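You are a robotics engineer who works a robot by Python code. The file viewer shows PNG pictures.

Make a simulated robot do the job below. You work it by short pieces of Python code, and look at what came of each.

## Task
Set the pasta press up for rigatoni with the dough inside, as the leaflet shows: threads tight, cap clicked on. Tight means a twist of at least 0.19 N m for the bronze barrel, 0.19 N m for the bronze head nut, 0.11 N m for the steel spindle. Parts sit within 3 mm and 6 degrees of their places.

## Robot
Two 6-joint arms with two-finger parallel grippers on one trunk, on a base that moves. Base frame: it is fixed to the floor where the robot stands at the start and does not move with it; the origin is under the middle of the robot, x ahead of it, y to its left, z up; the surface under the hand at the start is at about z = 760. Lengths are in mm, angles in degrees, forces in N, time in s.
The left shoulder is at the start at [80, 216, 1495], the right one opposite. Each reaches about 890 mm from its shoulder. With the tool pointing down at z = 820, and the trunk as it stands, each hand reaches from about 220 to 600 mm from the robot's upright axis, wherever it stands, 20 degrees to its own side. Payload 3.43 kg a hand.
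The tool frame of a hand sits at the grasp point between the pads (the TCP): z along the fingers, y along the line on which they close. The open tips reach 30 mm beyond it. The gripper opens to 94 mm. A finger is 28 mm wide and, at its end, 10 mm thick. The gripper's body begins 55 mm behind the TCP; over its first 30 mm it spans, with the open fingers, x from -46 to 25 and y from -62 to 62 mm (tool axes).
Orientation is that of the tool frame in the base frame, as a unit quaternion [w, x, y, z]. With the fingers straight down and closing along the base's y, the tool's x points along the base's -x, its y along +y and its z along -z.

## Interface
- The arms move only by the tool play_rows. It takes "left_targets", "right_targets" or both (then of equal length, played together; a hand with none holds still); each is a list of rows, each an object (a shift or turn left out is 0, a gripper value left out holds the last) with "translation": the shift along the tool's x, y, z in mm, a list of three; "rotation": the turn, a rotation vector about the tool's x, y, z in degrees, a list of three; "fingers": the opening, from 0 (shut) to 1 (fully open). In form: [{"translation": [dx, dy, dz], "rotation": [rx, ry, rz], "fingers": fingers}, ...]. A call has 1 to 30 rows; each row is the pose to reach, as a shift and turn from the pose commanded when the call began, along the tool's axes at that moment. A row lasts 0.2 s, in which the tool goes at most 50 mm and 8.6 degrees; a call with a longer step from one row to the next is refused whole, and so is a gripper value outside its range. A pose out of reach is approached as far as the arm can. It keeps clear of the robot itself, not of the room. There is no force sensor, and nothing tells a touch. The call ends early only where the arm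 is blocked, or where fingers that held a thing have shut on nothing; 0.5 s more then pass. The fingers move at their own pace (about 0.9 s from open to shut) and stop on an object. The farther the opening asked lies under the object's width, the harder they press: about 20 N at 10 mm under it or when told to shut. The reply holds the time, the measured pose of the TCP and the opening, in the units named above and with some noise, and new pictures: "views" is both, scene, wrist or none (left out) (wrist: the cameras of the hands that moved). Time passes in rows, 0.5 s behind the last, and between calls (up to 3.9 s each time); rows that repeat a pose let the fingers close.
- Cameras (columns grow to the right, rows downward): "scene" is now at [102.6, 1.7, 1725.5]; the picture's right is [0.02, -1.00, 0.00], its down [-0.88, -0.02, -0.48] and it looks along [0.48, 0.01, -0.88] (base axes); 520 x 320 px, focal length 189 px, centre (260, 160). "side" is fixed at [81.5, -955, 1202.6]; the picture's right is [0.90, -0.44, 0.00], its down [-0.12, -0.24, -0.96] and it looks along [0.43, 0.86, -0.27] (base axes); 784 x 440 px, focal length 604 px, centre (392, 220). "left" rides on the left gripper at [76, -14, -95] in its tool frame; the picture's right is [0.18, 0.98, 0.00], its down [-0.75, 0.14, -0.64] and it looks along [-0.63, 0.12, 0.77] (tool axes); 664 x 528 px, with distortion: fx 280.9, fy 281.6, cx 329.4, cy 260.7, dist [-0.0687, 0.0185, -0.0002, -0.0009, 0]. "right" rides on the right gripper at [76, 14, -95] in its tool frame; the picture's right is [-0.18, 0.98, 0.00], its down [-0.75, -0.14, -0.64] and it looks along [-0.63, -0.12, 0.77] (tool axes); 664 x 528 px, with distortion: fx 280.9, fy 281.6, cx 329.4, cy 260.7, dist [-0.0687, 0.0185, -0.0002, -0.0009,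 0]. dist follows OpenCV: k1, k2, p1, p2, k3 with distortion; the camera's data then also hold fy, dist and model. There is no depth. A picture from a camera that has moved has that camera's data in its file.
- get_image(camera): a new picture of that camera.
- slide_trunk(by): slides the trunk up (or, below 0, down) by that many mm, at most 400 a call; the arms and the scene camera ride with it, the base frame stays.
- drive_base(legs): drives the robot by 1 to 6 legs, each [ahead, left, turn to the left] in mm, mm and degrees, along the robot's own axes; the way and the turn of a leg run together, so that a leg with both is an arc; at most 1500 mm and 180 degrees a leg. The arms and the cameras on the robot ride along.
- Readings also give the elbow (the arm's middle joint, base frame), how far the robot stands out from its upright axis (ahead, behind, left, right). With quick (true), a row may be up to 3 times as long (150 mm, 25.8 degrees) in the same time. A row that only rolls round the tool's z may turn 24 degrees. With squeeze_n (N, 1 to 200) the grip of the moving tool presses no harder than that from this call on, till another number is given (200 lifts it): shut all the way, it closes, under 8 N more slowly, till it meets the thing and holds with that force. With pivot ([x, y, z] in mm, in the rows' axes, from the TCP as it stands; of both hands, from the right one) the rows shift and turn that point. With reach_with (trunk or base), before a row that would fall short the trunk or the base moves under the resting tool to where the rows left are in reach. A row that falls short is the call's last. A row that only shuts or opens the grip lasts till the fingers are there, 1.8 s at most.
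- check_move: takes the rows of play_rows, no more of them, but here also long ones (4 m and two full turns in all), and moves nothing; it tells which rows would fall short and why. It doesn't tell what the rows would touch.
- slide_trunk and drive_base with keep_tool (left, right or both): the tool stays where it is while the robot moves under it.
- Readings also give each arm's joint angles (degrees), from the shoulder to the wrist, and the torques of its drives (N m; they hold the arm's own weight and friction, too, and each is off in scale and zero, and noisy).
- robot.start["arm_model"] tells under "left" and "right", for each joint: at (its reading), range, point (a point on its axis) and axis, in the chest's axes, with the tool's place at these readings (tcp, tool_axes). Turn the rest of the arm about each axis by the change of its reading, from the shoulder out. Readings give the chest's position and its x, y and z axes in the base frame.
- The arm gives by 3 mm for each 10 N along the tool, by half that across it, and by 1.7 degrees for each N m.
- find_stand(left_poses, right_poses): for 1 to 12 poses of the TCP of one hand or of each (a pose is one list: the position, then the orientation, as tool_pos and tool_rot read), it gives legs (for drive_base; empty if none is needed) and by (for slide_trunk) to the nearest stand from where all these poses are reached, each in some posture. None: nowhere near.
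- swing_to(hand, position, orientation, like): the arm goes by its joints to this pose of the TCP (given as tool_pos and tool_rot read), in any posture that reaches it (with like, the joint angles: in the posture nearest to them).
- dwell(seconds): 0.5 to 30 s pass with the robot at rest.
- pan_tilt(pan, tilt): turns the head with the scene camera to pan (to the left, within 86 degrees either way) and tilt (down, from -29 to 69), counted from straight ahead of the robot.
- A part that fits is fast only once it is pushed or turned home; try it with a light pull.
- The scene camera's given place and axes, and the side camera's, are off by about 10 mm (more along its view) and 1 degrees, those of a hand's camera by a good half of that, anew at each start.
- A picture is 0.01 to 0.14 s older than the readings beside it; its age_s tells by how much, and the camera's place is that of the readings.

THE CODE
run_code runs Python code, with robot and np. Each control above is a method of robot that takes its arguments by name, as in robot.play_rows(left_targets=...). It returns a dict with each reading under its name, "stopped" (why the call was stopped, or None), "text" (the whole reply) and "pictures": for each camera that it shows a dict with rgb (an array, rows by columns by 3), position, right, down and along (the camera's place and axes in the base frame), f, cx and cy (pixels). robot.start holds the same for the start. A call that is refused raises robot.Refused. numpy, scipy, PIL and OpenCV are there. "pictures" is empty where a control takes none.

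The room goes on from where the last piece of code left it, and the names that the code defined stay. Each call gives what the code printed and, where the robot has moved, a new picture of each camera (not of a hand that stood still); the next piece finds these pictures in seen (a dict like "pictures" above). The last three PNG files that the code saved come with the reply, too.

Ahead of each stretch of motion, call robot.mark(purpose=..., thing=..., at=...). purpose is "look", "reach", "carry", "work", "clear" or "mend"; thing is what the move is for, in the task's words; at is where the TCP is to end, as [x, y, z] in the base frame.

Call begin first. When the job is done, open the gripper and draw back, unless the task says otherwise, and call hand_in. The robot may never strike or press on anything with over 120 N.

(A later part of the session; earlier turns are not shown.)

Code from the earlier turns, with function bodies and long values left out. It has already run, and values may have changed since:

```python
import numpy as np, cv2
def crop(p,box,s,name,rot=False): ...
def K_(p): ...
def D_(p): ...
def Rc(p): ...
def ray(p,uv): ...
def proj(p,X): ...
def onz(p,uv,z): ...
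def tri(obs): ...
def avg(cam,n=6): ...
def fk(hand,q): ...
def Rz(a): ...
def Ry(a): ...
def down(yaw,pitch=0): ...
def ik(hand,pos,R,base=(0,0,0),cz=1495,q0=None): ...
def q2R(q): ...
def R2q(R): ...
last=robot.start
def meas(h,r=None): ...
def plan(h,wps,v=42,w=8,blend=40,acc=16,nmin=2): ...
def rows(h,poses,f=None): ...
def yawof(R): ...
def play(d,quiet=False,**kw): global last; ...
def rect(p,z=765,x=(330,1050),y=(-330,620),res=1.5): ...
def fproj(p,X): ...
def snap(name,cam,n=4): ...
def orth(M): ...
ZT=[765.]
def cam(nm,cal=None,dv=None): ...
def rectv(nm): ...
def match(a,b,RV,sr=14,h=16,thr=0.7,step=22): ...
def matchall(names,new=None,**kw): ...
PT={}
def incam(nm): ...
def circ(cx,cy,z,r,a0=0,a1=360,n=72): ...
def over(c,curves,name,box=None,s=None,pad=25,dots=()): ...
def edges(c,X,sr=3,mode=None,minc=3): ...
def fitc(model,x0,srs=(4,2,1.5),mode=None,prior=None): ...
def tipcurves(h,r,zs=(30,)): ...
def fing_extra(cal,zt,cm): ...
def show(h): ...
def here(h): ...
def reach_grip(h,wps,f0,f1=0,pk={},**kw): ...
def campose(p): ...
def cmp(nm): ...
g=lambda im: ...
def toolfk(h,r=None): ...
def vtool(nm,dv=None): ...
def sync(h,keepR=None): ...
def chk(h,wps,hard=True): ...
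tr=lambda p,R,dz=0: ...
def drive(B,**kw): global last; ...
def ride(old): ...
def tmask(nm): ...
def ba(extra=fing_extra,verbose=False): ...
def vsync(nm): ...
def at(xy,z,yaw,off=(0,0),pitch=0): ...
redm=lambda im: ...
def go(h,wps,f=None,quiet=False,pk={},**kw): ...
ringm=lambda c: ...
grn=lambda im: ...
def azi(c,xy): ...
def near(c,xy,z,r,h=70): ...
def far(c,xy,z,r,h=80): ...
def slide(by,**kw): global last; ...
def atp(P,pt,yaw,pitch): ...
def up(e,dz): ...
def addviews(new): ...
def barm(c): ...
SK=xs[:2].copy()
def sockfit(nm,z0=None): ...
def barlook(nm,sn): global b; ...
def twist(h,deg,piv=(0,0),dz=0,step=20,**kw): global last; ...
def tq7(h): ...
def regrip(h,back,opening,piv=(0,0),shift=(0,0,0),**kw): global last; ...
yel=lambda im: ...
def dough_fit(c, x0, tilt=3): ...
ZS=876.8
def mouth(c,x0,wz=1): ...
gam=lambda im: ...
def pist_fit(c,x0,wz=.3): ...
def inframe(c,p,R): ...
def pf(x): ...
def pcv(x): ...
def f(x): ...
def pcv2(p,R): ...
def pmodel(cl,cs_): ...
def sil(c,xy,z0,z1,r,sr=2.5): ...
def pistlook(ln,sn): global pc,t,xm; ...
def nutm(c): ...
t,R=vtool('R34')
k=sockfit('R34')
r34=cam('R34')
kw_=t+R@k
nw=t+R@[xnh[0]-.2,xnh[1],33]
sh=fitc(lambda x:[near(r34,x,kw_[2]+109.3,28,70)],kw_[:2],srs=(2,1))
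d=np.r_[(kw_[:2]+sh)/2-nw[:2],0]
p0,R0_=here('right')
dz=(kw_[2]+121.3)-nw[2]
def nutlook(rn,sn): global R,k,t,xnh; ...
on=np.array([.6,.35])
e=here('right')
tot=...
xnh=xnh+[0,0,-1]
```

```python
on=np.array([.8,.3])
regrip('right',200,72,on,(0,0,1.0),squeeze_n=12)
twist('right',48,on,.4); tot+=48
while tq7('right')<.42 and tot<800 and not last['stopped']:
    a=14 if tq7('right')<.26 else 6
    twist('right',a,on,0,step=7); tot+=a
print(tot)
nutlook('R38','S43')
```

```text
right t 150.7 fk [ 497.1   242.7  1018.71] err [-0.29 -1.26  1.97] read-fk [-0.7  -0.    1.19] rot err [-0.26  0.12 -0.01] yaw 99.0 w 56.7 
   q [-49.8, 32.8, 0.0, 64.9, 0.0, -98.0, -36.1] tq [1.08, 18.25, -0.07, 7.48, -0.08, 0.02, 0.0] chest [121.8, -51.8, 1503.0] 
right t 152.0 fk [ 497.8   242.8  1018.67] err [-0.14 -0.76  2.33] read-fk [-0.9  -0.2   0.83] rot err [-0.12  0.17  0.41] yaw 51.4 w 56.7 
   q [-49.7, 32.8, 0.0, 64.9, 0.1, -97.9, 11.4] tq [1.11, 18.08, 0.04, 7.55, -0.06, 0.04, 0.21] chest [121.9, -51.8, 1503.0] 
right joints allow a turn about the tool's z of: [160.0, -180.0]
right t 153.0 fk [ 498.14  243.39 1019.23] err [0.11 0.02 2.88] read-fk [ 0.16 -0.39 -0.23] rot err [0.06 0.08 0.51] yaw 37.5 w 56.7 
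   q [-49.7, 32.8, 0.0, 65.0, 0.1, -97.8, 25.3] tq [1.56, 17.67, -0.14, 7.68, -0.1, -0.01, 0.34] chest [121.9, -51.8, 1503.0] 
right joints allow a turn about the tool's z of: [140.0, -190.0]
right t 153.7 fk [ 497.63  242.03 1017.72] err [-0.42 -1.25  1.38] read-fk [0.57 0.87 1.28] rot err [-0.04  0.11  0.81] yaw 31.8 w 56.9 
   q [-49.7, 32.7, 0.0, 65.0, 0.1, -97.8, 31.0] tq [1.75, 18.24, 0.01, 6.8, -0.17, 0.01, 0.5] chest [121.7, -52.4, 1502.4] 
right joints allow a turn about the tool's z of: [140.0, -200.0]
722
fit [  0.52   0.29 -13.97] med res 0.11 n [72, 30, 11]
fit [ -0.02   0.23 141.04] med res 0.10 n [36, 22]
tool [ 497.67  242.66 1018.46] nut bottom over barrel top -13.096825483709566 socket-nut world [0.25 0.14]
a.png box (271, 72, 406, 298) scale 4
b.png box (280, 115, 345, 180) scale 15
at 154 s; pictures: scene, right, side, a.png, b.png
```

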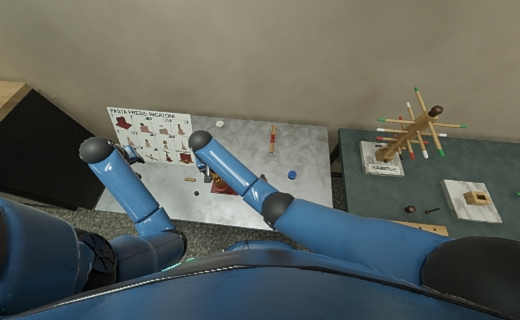

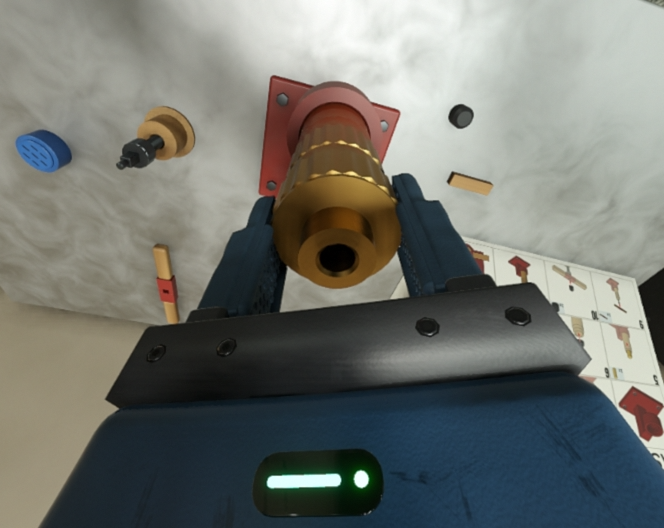

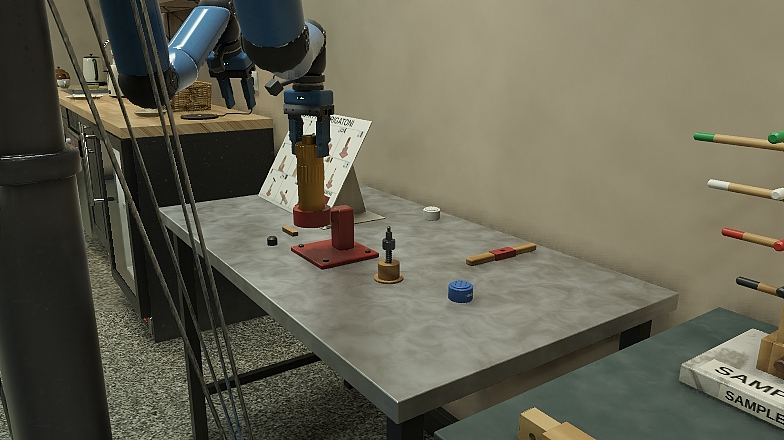

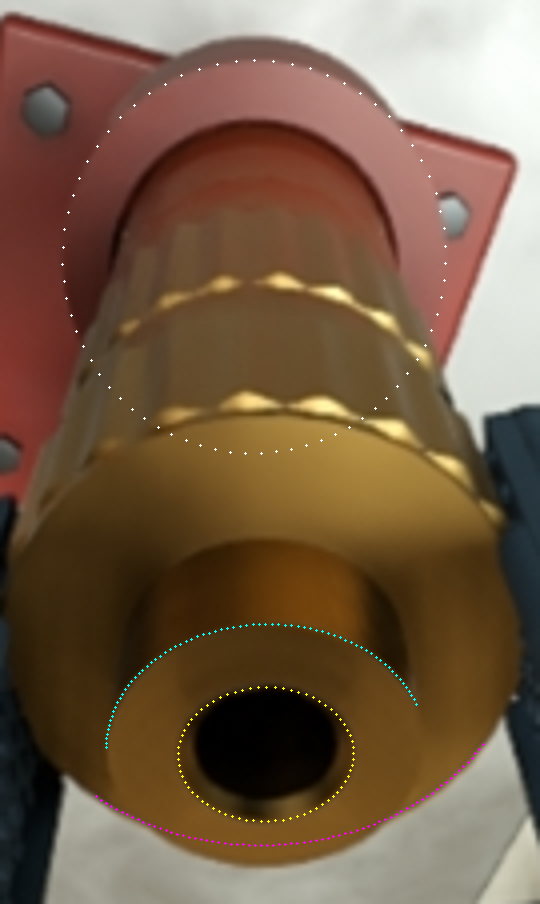

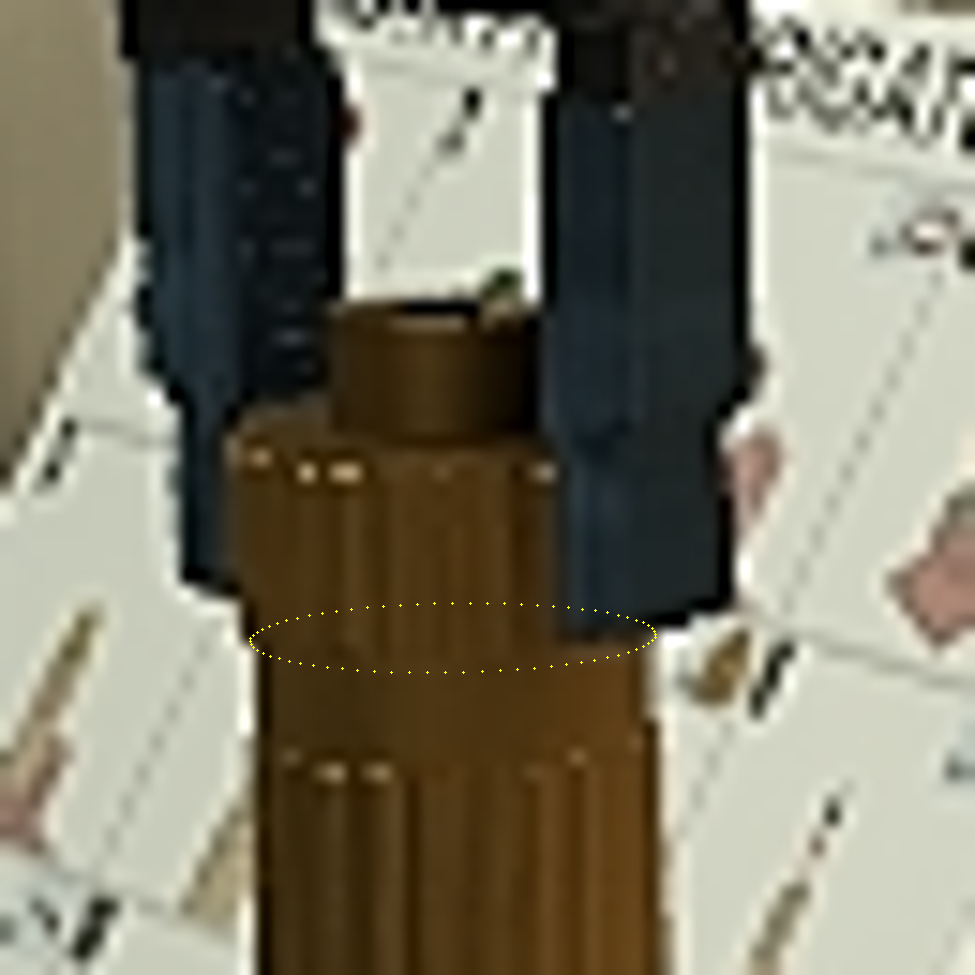

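```python
def sq(cx,cy,z,h,yaw,n=10,h2=None):
    h2=h if h2 is None else h2
    cs=np.array([[h,h2,0],[-h,h2,0],[-h,-h2,0],[h,-h2,0],[h,h2,0]])@Rz(yaw).T+[cx,cy,z]
    return np.concatenate([a+(b_-a)*np.linspace(0,1,n,endpoint=False)[:,None] for a,b_ in zip(cs[:-1],cs[1:])])
X,e=tri([(cam('R5'),(10+103/5,160+497/5)),(cam('S1'),(388.7,226.5)),(cam('L0'),(57.5,211.3)),(cam('R30'),(533,127))]); print(X,e)
def spcv(x,y,yaw): return [circ(x,y,817,13),circ(x,y,837,13),sq(x,y,837,5.8,yaw),sq(x,y,857,5.8,yaw),circ(x,y,869,4),circ(x,y,795,6),circ(x,y,795,22)]
cv=spcv(X[0],X[1],8.3)
over('R5',cv,'a.png',pad=10); over('R30',cv,'b.png',pad=10); over('S43',cv+[circ(*X[:2],ZT[0],30)],'c.png',pad=8)
print({k:tri([(cam(n),uv) for n,uv in PT[k]])[0] for k in ('NL','NR','FR','FL')})
```

```text
[592.93  64.02 869.01] [array([-0.3,  1.2]), array([0.1, 0.8]), array([0.3, 0.2]), array([1.2, 0.9])]
a.png box (14, 187, 117, 274) scale 9
b.png box (457, 69, 549, 144) scale 10
c.png box (365, 218, 411, 292) scale 13
{'NL': array([489.35, 299.44, 777.6 ]), 'NR': array([503.82, 183.5 , 777.37]), 'FR': array([607.91, 198.42, 776.78]), 'FL': array([593.57, 314.21, 776.59])}
at 154 s; pictures: a.png, b.png, c.png
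```

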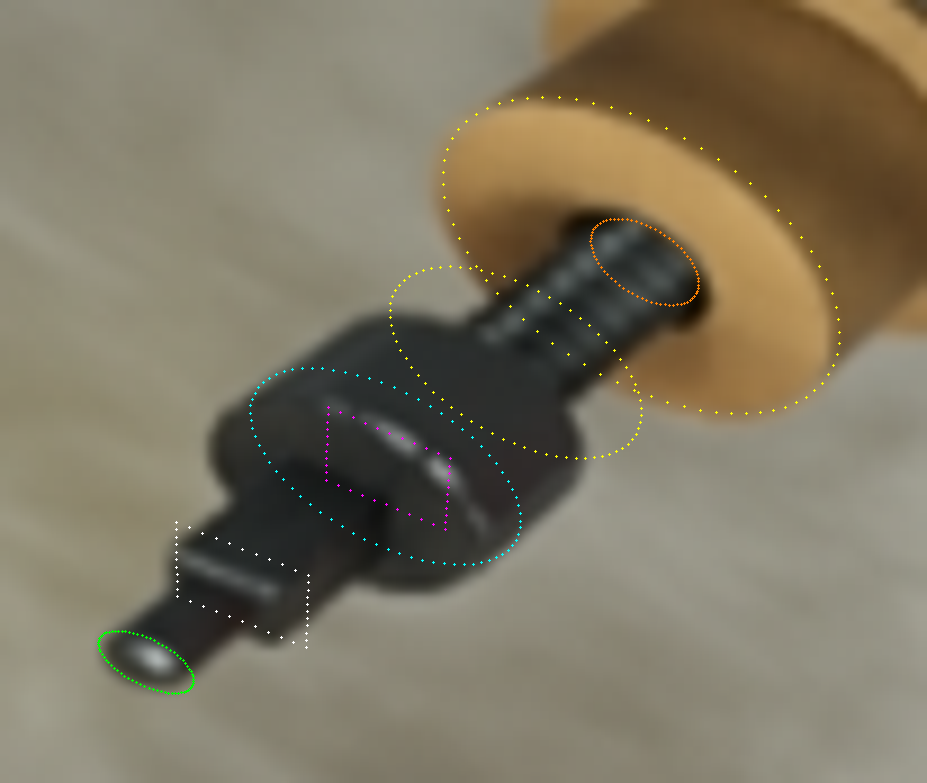

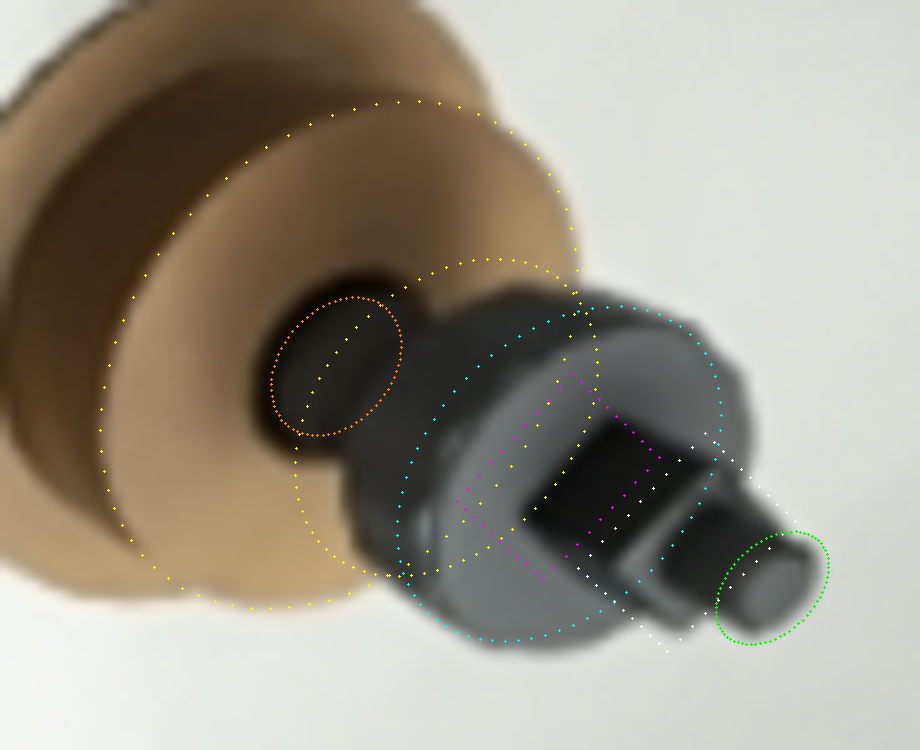

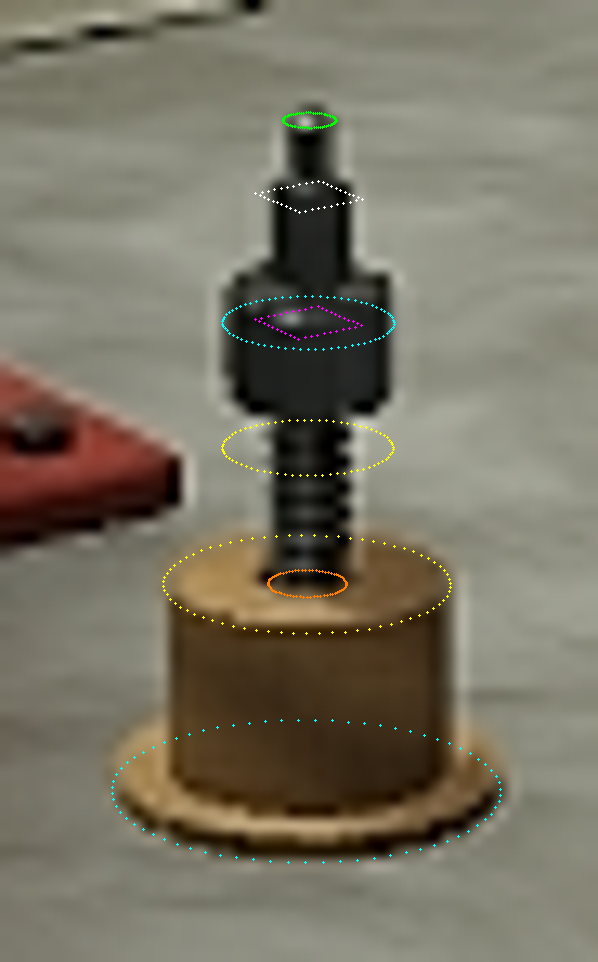

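```python
ZN=ZS+k[2]-xnh[2]; print(ZN)
e=here('right')
robot.mark(purpose='clear',thing='bronze head nut',at=(e[0]+[0,0,60]).round().tolist())
wr=[up(e,68),((560,165,1075),down(75)),((593,64.3,1000),down(125)),((593,64.3,908),down(136))]
ps=plan('right',wr,blend=22,acc=12); chk('right',ps)
play({'right':([e],76)},quiet=True)
robot.mark(purpose='reach',thing='steel spindle',at=[593,64,839])
play({'right':(ps,[76]*5+[46]*(len(ps)-5))})
snap('R39','right',6); snap('S44','side',8)
addviews(['R39']); r39=cam('R39')
cs=[cam(n) for n in ('R39','R30','R7','R5')]
xsp=fitc(lambda x:sum([[near(c,x,x[2],x[4],80),(c,x[0],x[1],x[3],x[4],azi(c,x)//1+85,azi(c,x)//1+140),(c,x[0],x[1],x[3],x[4],azi(c,x)//1+220,azi(c,x)//1+275),far(c,x,x[5],x[6],85)] for c in cs],[]),[593,64.3,825,841,13,869,3.5],srs=(2.5,1.5,1))
def spcv(x,y,yaw,dz=0): return [circ(x,y,xsp[2]+dz,xsp[4]),circ(x,y,xsp[3]+dz,xsp[4]),sq(x,y,xsp[3]+.7+dz,5,yaw),sq(x,y,857+dz,5,yaw),circ(x,y,xsp[5]+dz,xsp[6])]
r39['rgb']=(255*(r39['rgb']/255.)**.6).astype(np.uint8)
over(r39,spcv(*xsp[:2],7.7),'a.png',pad=10)
```

```text
1031.8031745162903
right t 158.5 fk [593.36  61.89 909.08] err [ 0.36 -2.41  1.08] read-fk [-0.26 -0.29  1.32] rot err [ 0.08 -0.09 -0.01] yaw 136.0 w 46.1 
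   q [-28.5, 17.7, 0.0, 69.3, 0.0, -86.9, -94.4] tq [1.04, 13.8, 0.06, 7.74, -0.14, -0.04, 0.02] chest [122.1, -52.6, 1502.3] 
{'R39': 244}
left [ 4.47 -6.41  0.98  0.48 -0.2  -0.  ] +- [0.38 0.38 0.69 0.04 0.04 0.04]
right [-2.94 -3.37 -4.91 -0.37 -0.23 -0.34] +- [0.26 0.21 0.63 0.03 0.03 0.03]
zt 761.1955515386828 0.6588053392181655
R39 [ 0.2   0.32  0.64 -0.02 -0.01  0.03]
fit [593.1   63.95 825.28 842.73  12.55 869.29   3.28] med res 0.17 n [21, 11, 11, 34, 32, 11, 11, 34, 22, 0, 5, 0, 29, 11, 11, 34]
a.png box (304, 140, 364, 215) scale 13
at 159 s; pictures: scene, right, side, a.png
```

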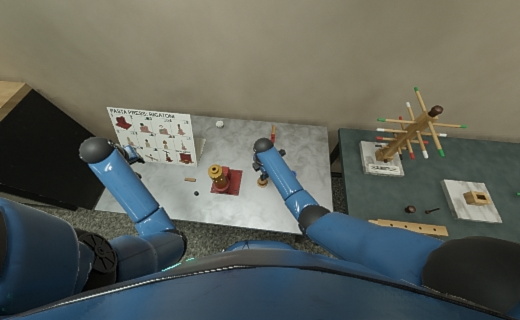

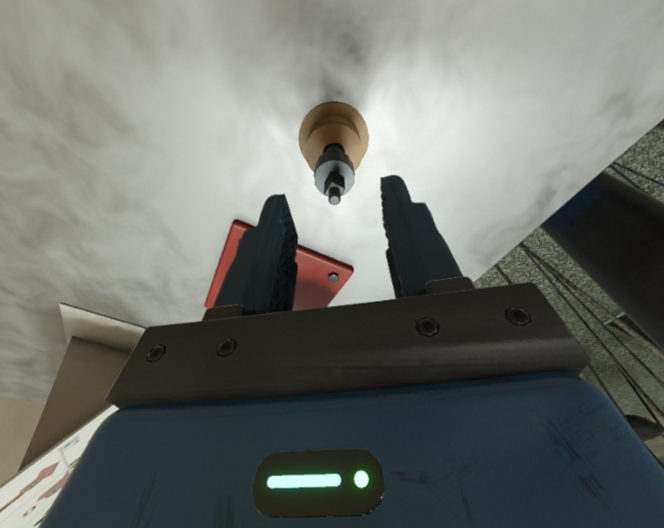

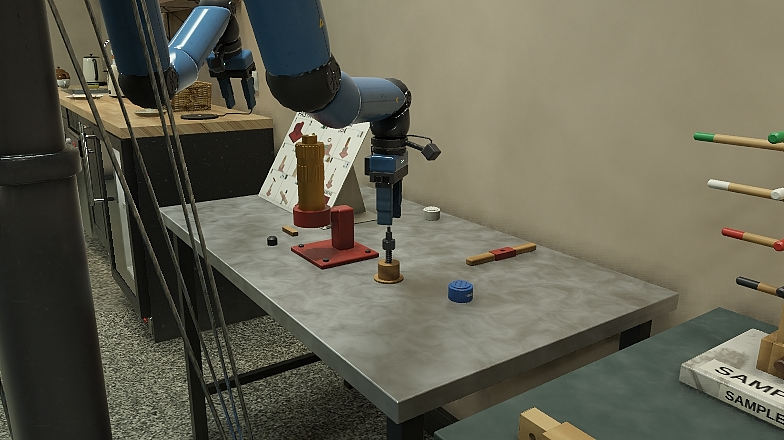

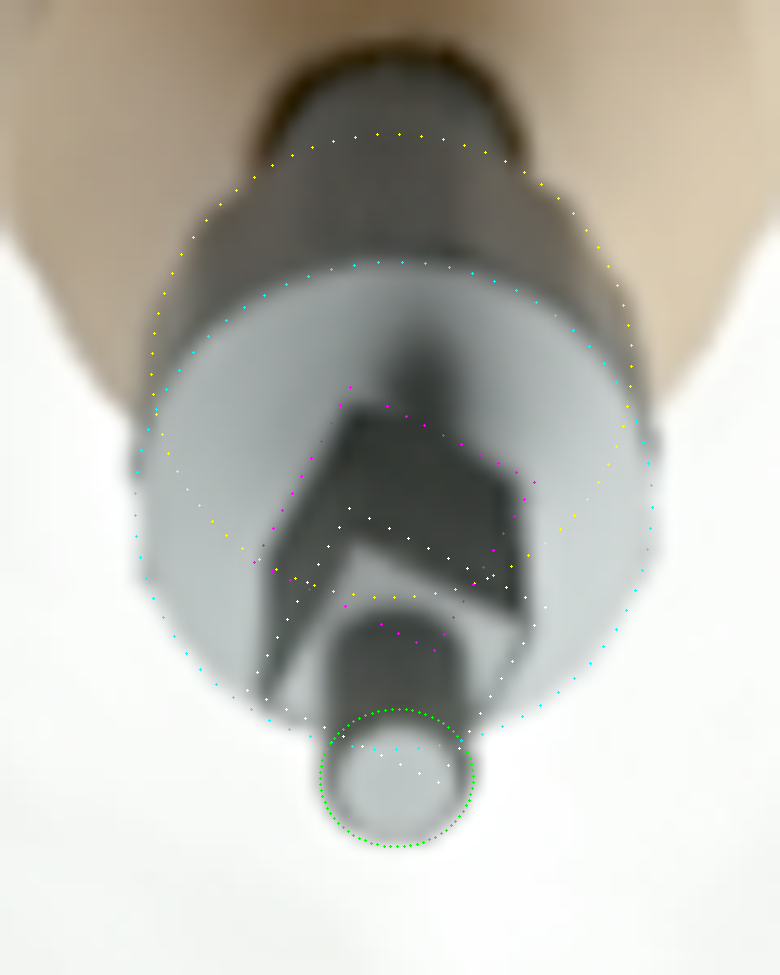

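```python
vsync('R39')
e=at(xsp,840,136,(.3,.3)); chk('right',[e])
reach_grip('right',[up(e,35),e],40,0,pk=dict(v=18,acc=10),squeeze_n=7)
snap('R40','right',6); snap('S45','side',8)
c=incam('R40'); t,R=vtool('R40'); print(t); c['rgb']=(255*(c['rgb']/255.)**.6).astype(np.uint8)
def spm(c): return lambda x:[(c,x[0],x[1],x[2]+17.45,12.55,-60,60),(c,x[0],x[1],x[2],12.55,-60,60),(c,x[0],x[1],x[2]-26.56,3.28,95,275)]
xsh=fitc(spm(c),[.3,.3,t[2]-842.7],srs=(4,2,1))
over(c,[circ(*m[1:]) for m in spm(c)(xsh)]+[(kk-t)@R for kk in spcv(*(t+R@xsh)[:2],7.7)[2:4]],'a.png',box=(285,110,395,310))
over('S45',[circ(*xsp[:2],795,22)],'b.png',box=(355,215,425,295))
```

```text
right t 161.7 fk [593.08  65.02 839.63] err [-0.01  0.64 -0.37] read-fk [-0.38  0.48  0.67] rot err [-0.06  0.06 -0.  ] yaw 136.0 w 24.4 
   q [-28.8, 22.8, 0.0, 48.4, 0.0, -71.3, -94.1] tq [1.03, 15.37, -0.12, 6.35, -0.11, 0.05, -0.03] chest [122.0, -52.5, 1502.4] 
[592.72  64.98 840.18]
fit [ 0.72 -0.03 -2.29] med res 0.21 n [19, 19, 36]
a.png box (285, 110, 395, 310) scale 5
b.png box (355, 215, 425, 295) scale 12
at 162 s; pictures: scene, right, side, a.png, b.png
```

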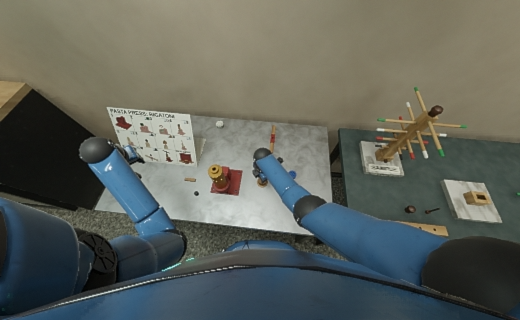

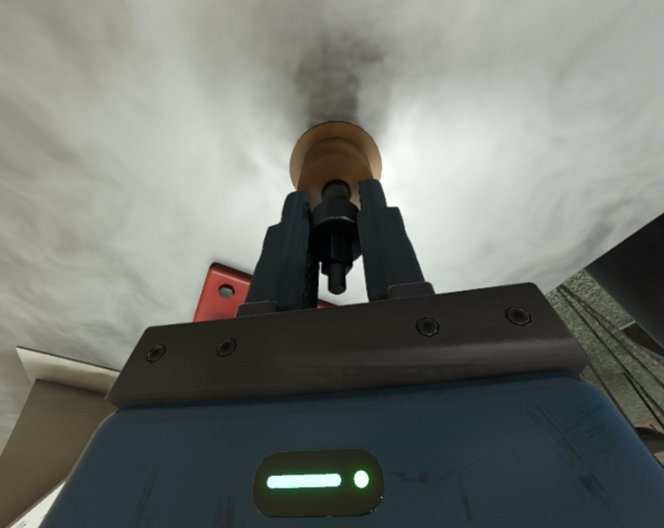

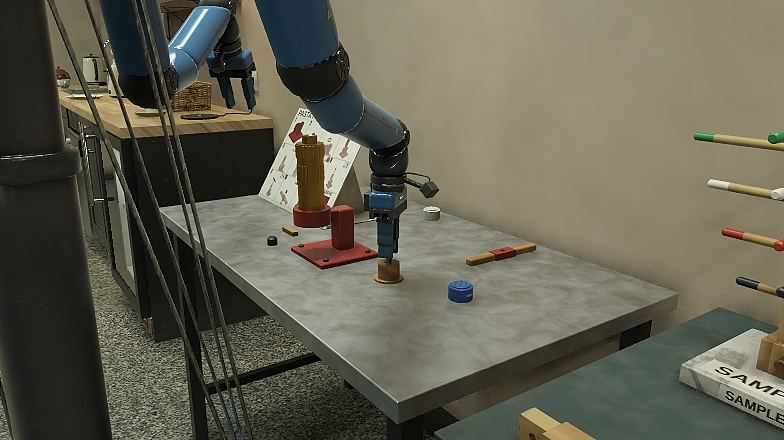

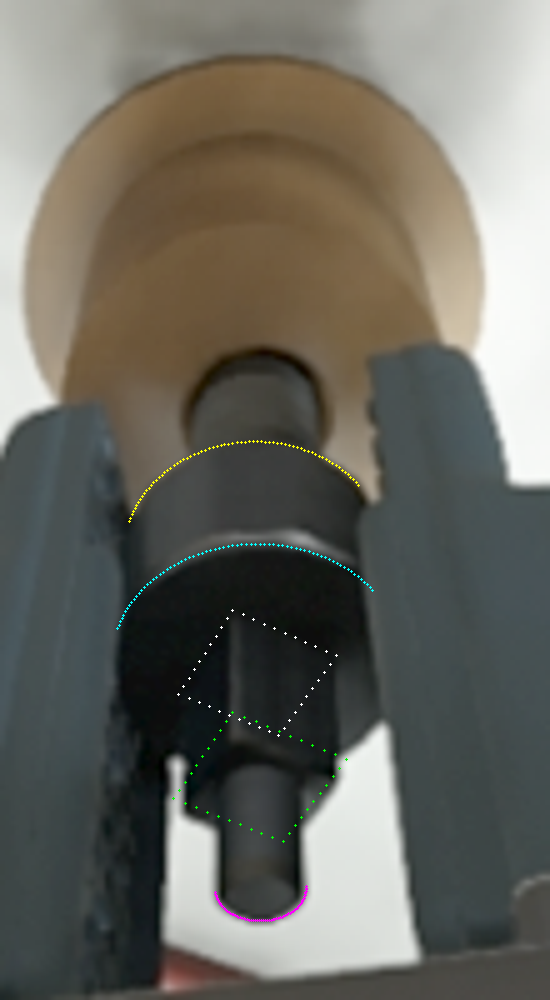

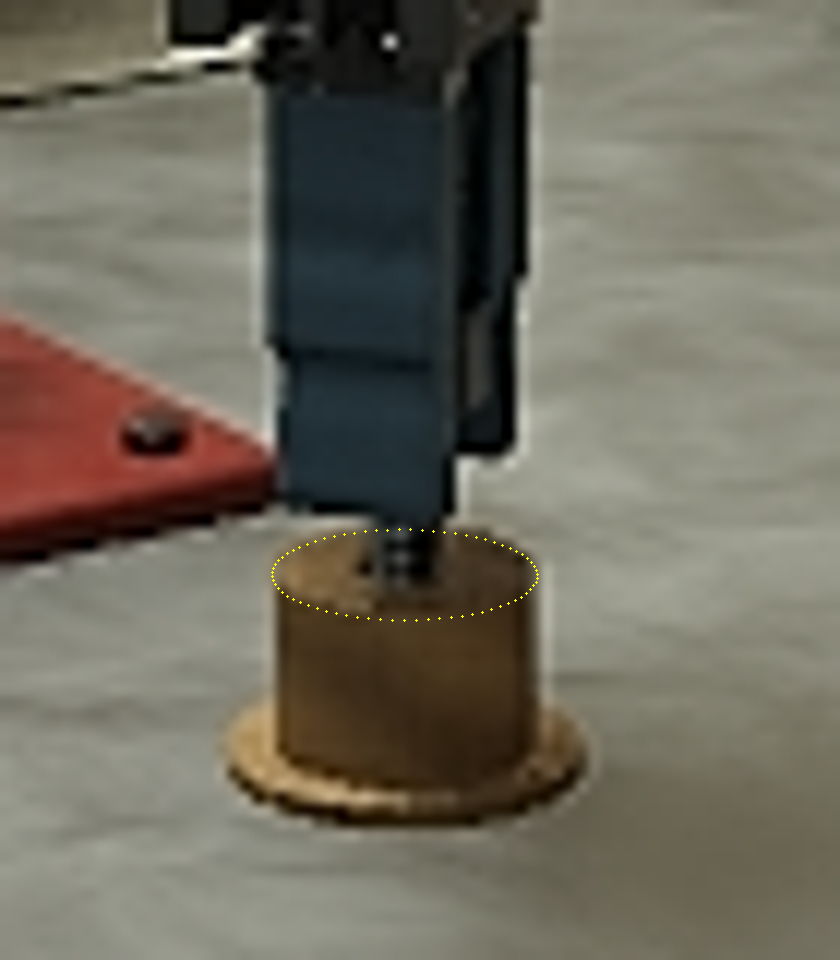

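```python
robot.mark(purpose='carry',thing='steel spindle',at=[497,242,1090])
e=here('right')
go('right',[up(e,70)],pk=dict(v=16,acc=6),squeeze_n=16)
snap('R41','right',6); snap('S46','side',10)
t,R=vtool('R41'); print(t)
over('S46',[circ(*xsp[:2],795,22)]+[circ(*xsh[:2],z,6.3)@R.T+t for z in (65,70,75)],'b.png',box=(355,195,425,295))
c=incam('R41'); c['rgb']=(255*(c['rgb']/255.)**.6).astype(np.uint8)
over(c,[circ(*m[1:]) for m in spm(c)(xsh)]+[circ(*xsh[:2],z,6.3) for z in (75,)],'a.png',box=(285,110,395,310))
```

```text
right t 163.7 fk [592.79  65.41 908.77] err [-0.31  1.03 -1.23] read-fk [1.91 0.49 0.63] rot err [-0.13  0.15 -0.01] yaw 136.0 w 24.5 
   q [-28.8, 18.2, 0.0, 68.5, 0.0, -86.9, -94.1] tq [1.08, 14.82, -0.07, 7.64, -0.12, -0.08, -0.03] chest [122.1, -51.8, 1502.5] 
[593.46  65.44 909.25]
b.png box (355, 195, 425, 295) scale 10
a.png box (285, 110, 395, 310) scale 5
at 164 s; pictures: scene, right, side, b.png, a.png
```

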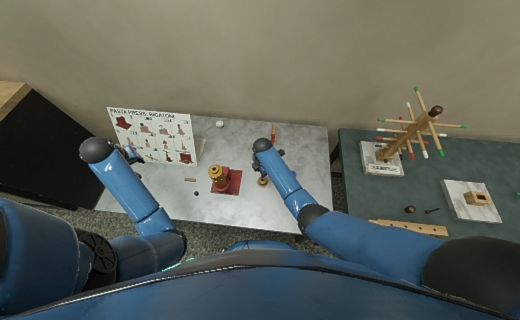

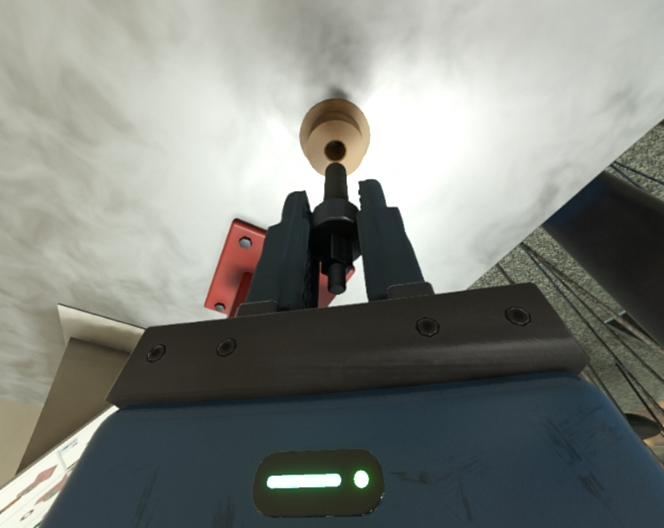

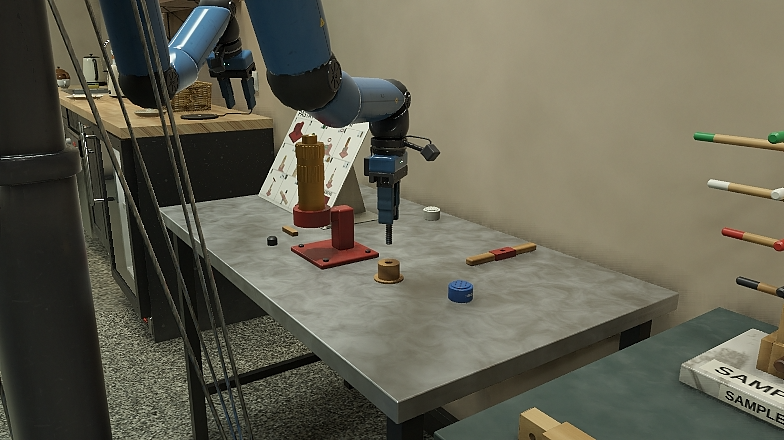

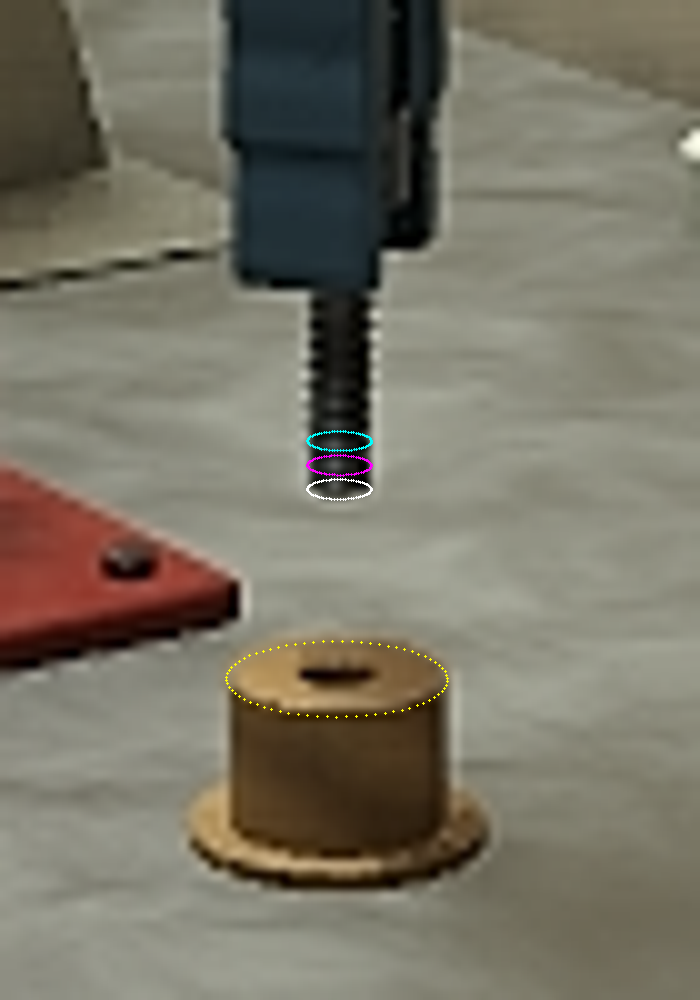

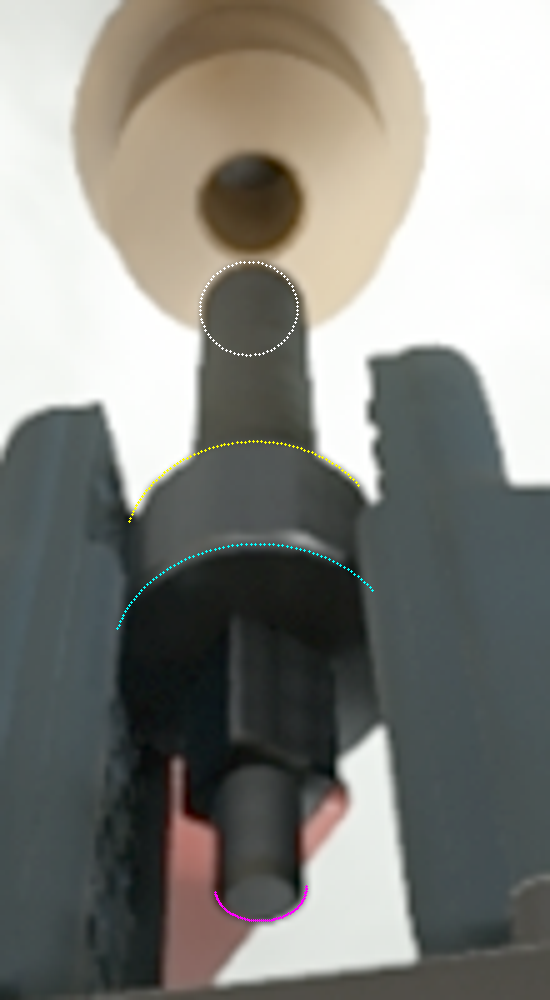

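```python
def tipfit(rn,sn):
    t,R=vtool(rn); r=cam(rn); s=cam(sn); tp=t+R@[.7,.4,75]; A=[];B_=[]
    for c in (r,s):
        a=np.radians(azi(c,tp)); o=sil(c,tp,tp[2]+2,tp[2]+16,6.4); A.append([-np.sin(a),np.cos(a)]); B_.append(o[0]); print(o)
    tp[:2]+=np.linalg.solve(A,B_); return R.T@(tp-t)
tip=tipfit('R41','S46'); print(tip)
vsync('R41')
wr=[((605,90,1040),down(165)),((585,195,1117),down(200)),at(SK,1119,226,tip),at(SK,1112,226,tip)]
go('right',wr,pk=dict(blend=35,acc=12))
snap('R42','right',8); snap('S47','side',10)
c=incam('R42'); t,R=vtool('R42'); print(t)
def holefit(nm):
    c=incam(nm); t,R=vtool(nm); x0=R.T@(np.r_[SK,ZN]-t)
    return fitc(lambda x:[(c,x[0],x[1],x[2],8.8,-100,100),(c,x[0],x[1],x[2],16,-90,90),(c,x[0],x[1],x[2]+16.7,29,-100,100)],x0,srs=(3,2,1),prior=lambda x:(x[2]-x0[2])*1)
hk=holefit('R42'); print('hole-tip',hk-tip)
s=cam('S47'); print('shaft',sil(s,SK,t[2]-73,t[2]-60,6.4),'boss',sil(s,SK,1019,1029,16))
over(c,[circ(*hk,8.8),circ(*hk,16),circ(*tip,6.4),circ(*hk[:2],hk[2]+16.7,29)],'a.png',pad=12)
over(s,[circ(*SK,ZN,16),circ(*tip,6.4)@R.T+t],'b.png',box=(280,95,345,160))
```

```text
[-0.13  6.72]
[0.15 5.86]
[ 0.91  0.56 75.  ]
right t 167.3 fk [ 495.65  241.86 1111.8 ] err [-0.96 -0.13 -0.2 ] read-fk [ 0.65 -0.76  1.2 ] rot err [ 0.09 -0.04 -0.01] yaw -134.0 w 24.5 
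   q [-49.9, 34.9, 0.0, 78.3, 0.0, -113.1, -163.0] tq [1.24, 19.02, 0.01, 7.55, -0.07, 0.01, 0.03] chest [122.0, -51.7, 1502.5] 
[ 495.91  241.68 1112.55]
fit [ 1.48  0.48 80.65] med res 0.17 n [33, 29, 28]
hole-tip [ 0.57 -0.08  5.65]
shaft [-0.1   5.48] boss [-0.26 15.43]
a.png box (282, 102, 388, 207) scale 9
b.png box (280, 95, 345, 160) scale 15
at 167 s; pictures: scene, right, side, a.png, b.png
```

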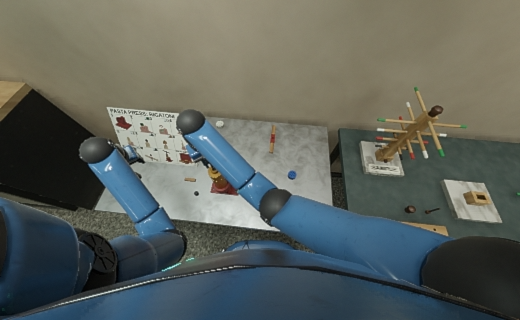

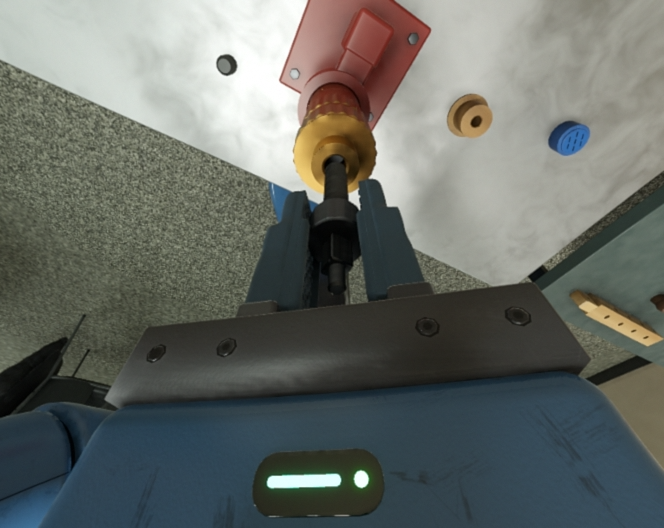

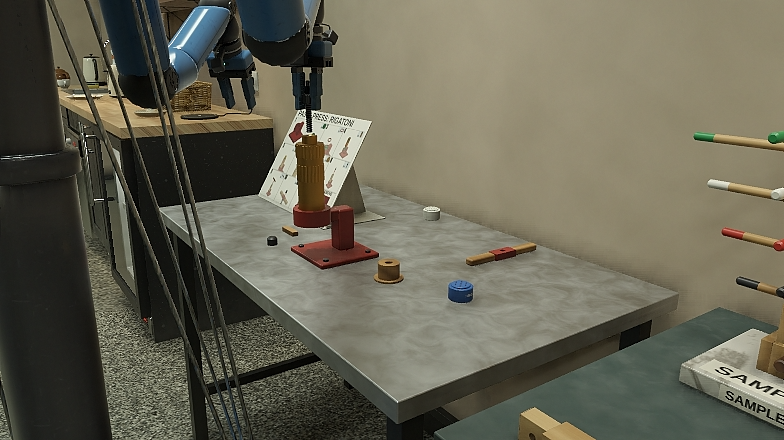

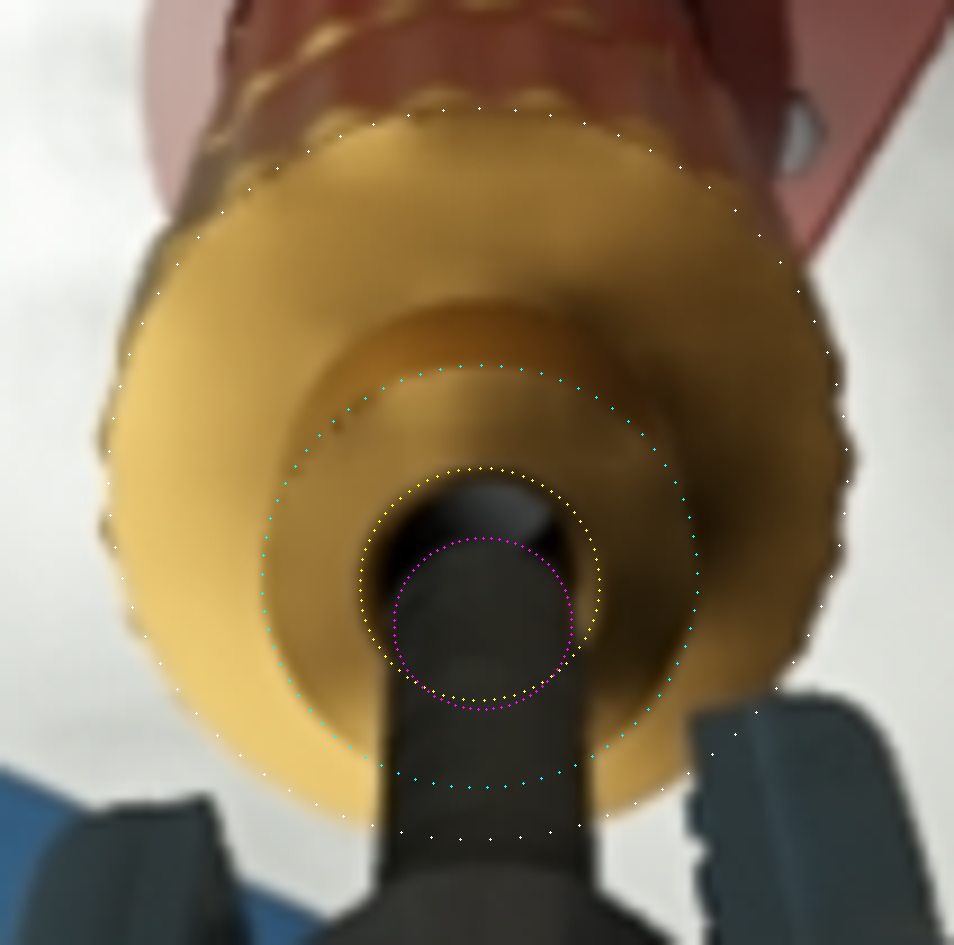

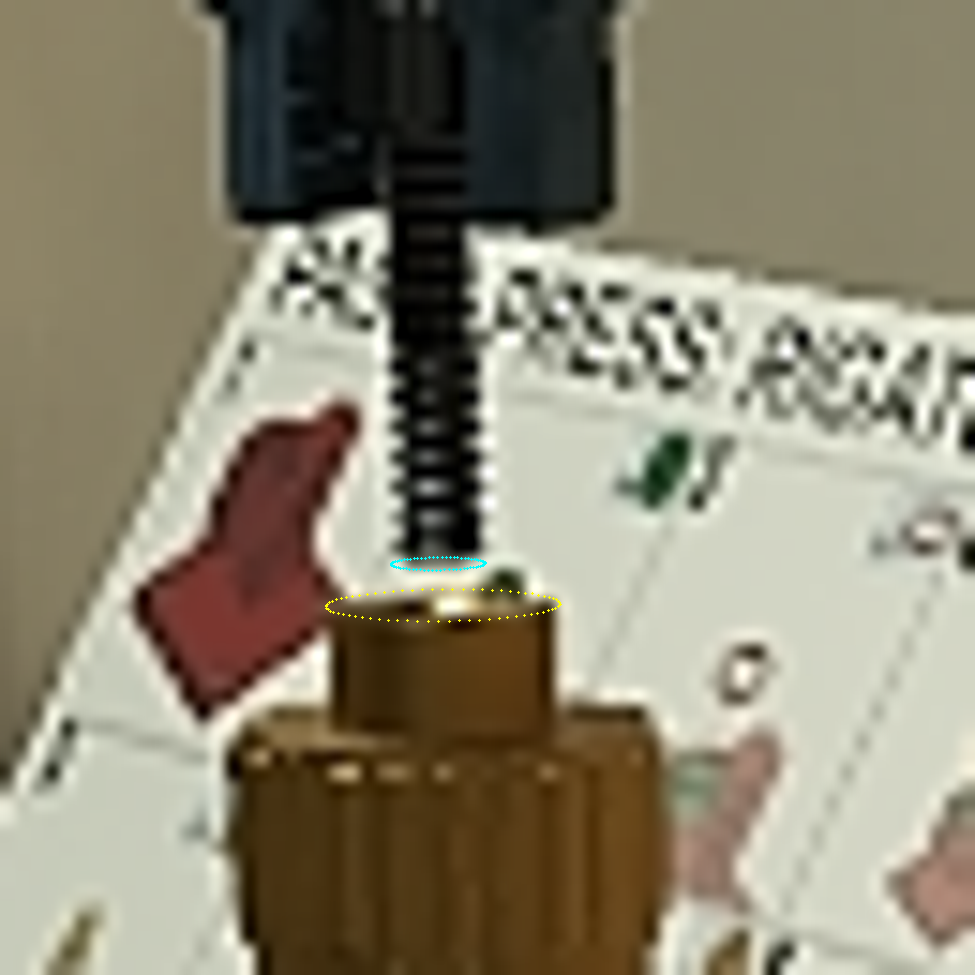

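```python
p0,R0_=here('right'); d=R0_@[.5,-.05,0]; h0=hk[2]
go('right',[(p0+d+[0,0,-3],R0_),(p0+d+[0,0,-14],R0_)],pk=dict(v=3.5,acc=3,blend=1))
def spinlook(rn,sn=None):
    global hk,xsh,t,R
    snap(rn,'right',5); c=incam(rn); t,R=vtool(rn); hk=holefit(rn)
    c['rgb']=(255*(c['rgb']/255.)**.6).astype(np.uint8); xsh=fitc(spm(c),xsh,srs=(4,2,1))
    print('tool',t,'tip depth',xsh[2]+77.3-hk[2])
    if sn:
        snap(sn,'side',8)
        over(c,[circ(*m[1:]) for m in spm(c)(xsh)]+[circ(*hk,8.8),circ(*hk,16)],'a.png',box=(275,100,405,310)); over(sn,[circ(*SK,ZN,16)],'b.png',box=(275,85,350,160))
spinlook('R43'); went=14; print('lag',went-(h0-hk[2]))
while went-(h0-hk[2])<1.6 and went<29 and abs(xsh[2]+2.3)<1:
    e=here('right'); st=5 if went<20 else 3; play({'right':([up(e,-st/2),up(e,-st)],None)}); went+=st
    spinlook('R43'); print('lag',went-(h0-hk[2]))
spinlook('R43','S48')
```

```text
right t 168.6 fk [ 496.24  242.57 1100.38] err [-0.68  0.19  2.38] read-fk [-0.04 -0.57  0.12] rot err [ 0.17 -0.17 -0.15] yaw -134.2 w 24.6 
   q [-49.9, 34.5, 0.0, 76.9, -0.1, -111.2, -162.9] tq [0.74, 16.73, -0.14, 6.56, 0.15, -0.14, -0.07] chest [121.8, -52.0, 1502.3] 
fit [ 1.    0.26 67.89] med res 0.18 n [40, 29, 29]
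fit [ 0.33  0.03 -2.42] med res 0.18 n [23, 17, 33]
tool [ 496.49  242.54 1101.27] tip depth 6.987021771255314
lag 1.2403668269952703
right t 169.2 fk [ 496.12  242.39 1100.  ] err [-0.8   0.01  7.  ] read-fk [ 0.18 -0.29  0.4 ] rot err [ 0.29 -0.26 -0.24] yaw -134.2 w 24.6 
   q [-49.8, 34.5, 0.0, 76.7, -0.1, -110.9, -162.9] tq [1.07, 12.98, -0.03, 3.27, 0.16, 0.59, -0.12] chest [120.2, -52.6, 1502.5] 
fit [ 0.67  0.32 68.16] med res 0.14 n [40, 31, 29]
fit [ 0.26 -0.03 -2.21] med res 0.21 n [23, 18, 36]
tool [ 496.09  242.52 1100.56] tip depth 6.924875435990145
lag 6.511431968760775
fit [ 0.67  0.31 68.17] med res 0.14 n [40, 32, 27]
fit [ 0.26 -0.04 -2.22] med res 0.21 n [23, 18, 36]
tool [ 496.09  242.52 1100.56] tip depth 6.916600791416073
a.png box (275, 100, 405, 310) scale 4
b.png box (275, 85, 350, 160) scale 13
at 169 s; pictures: scene, right, side, a.png, b.png
```

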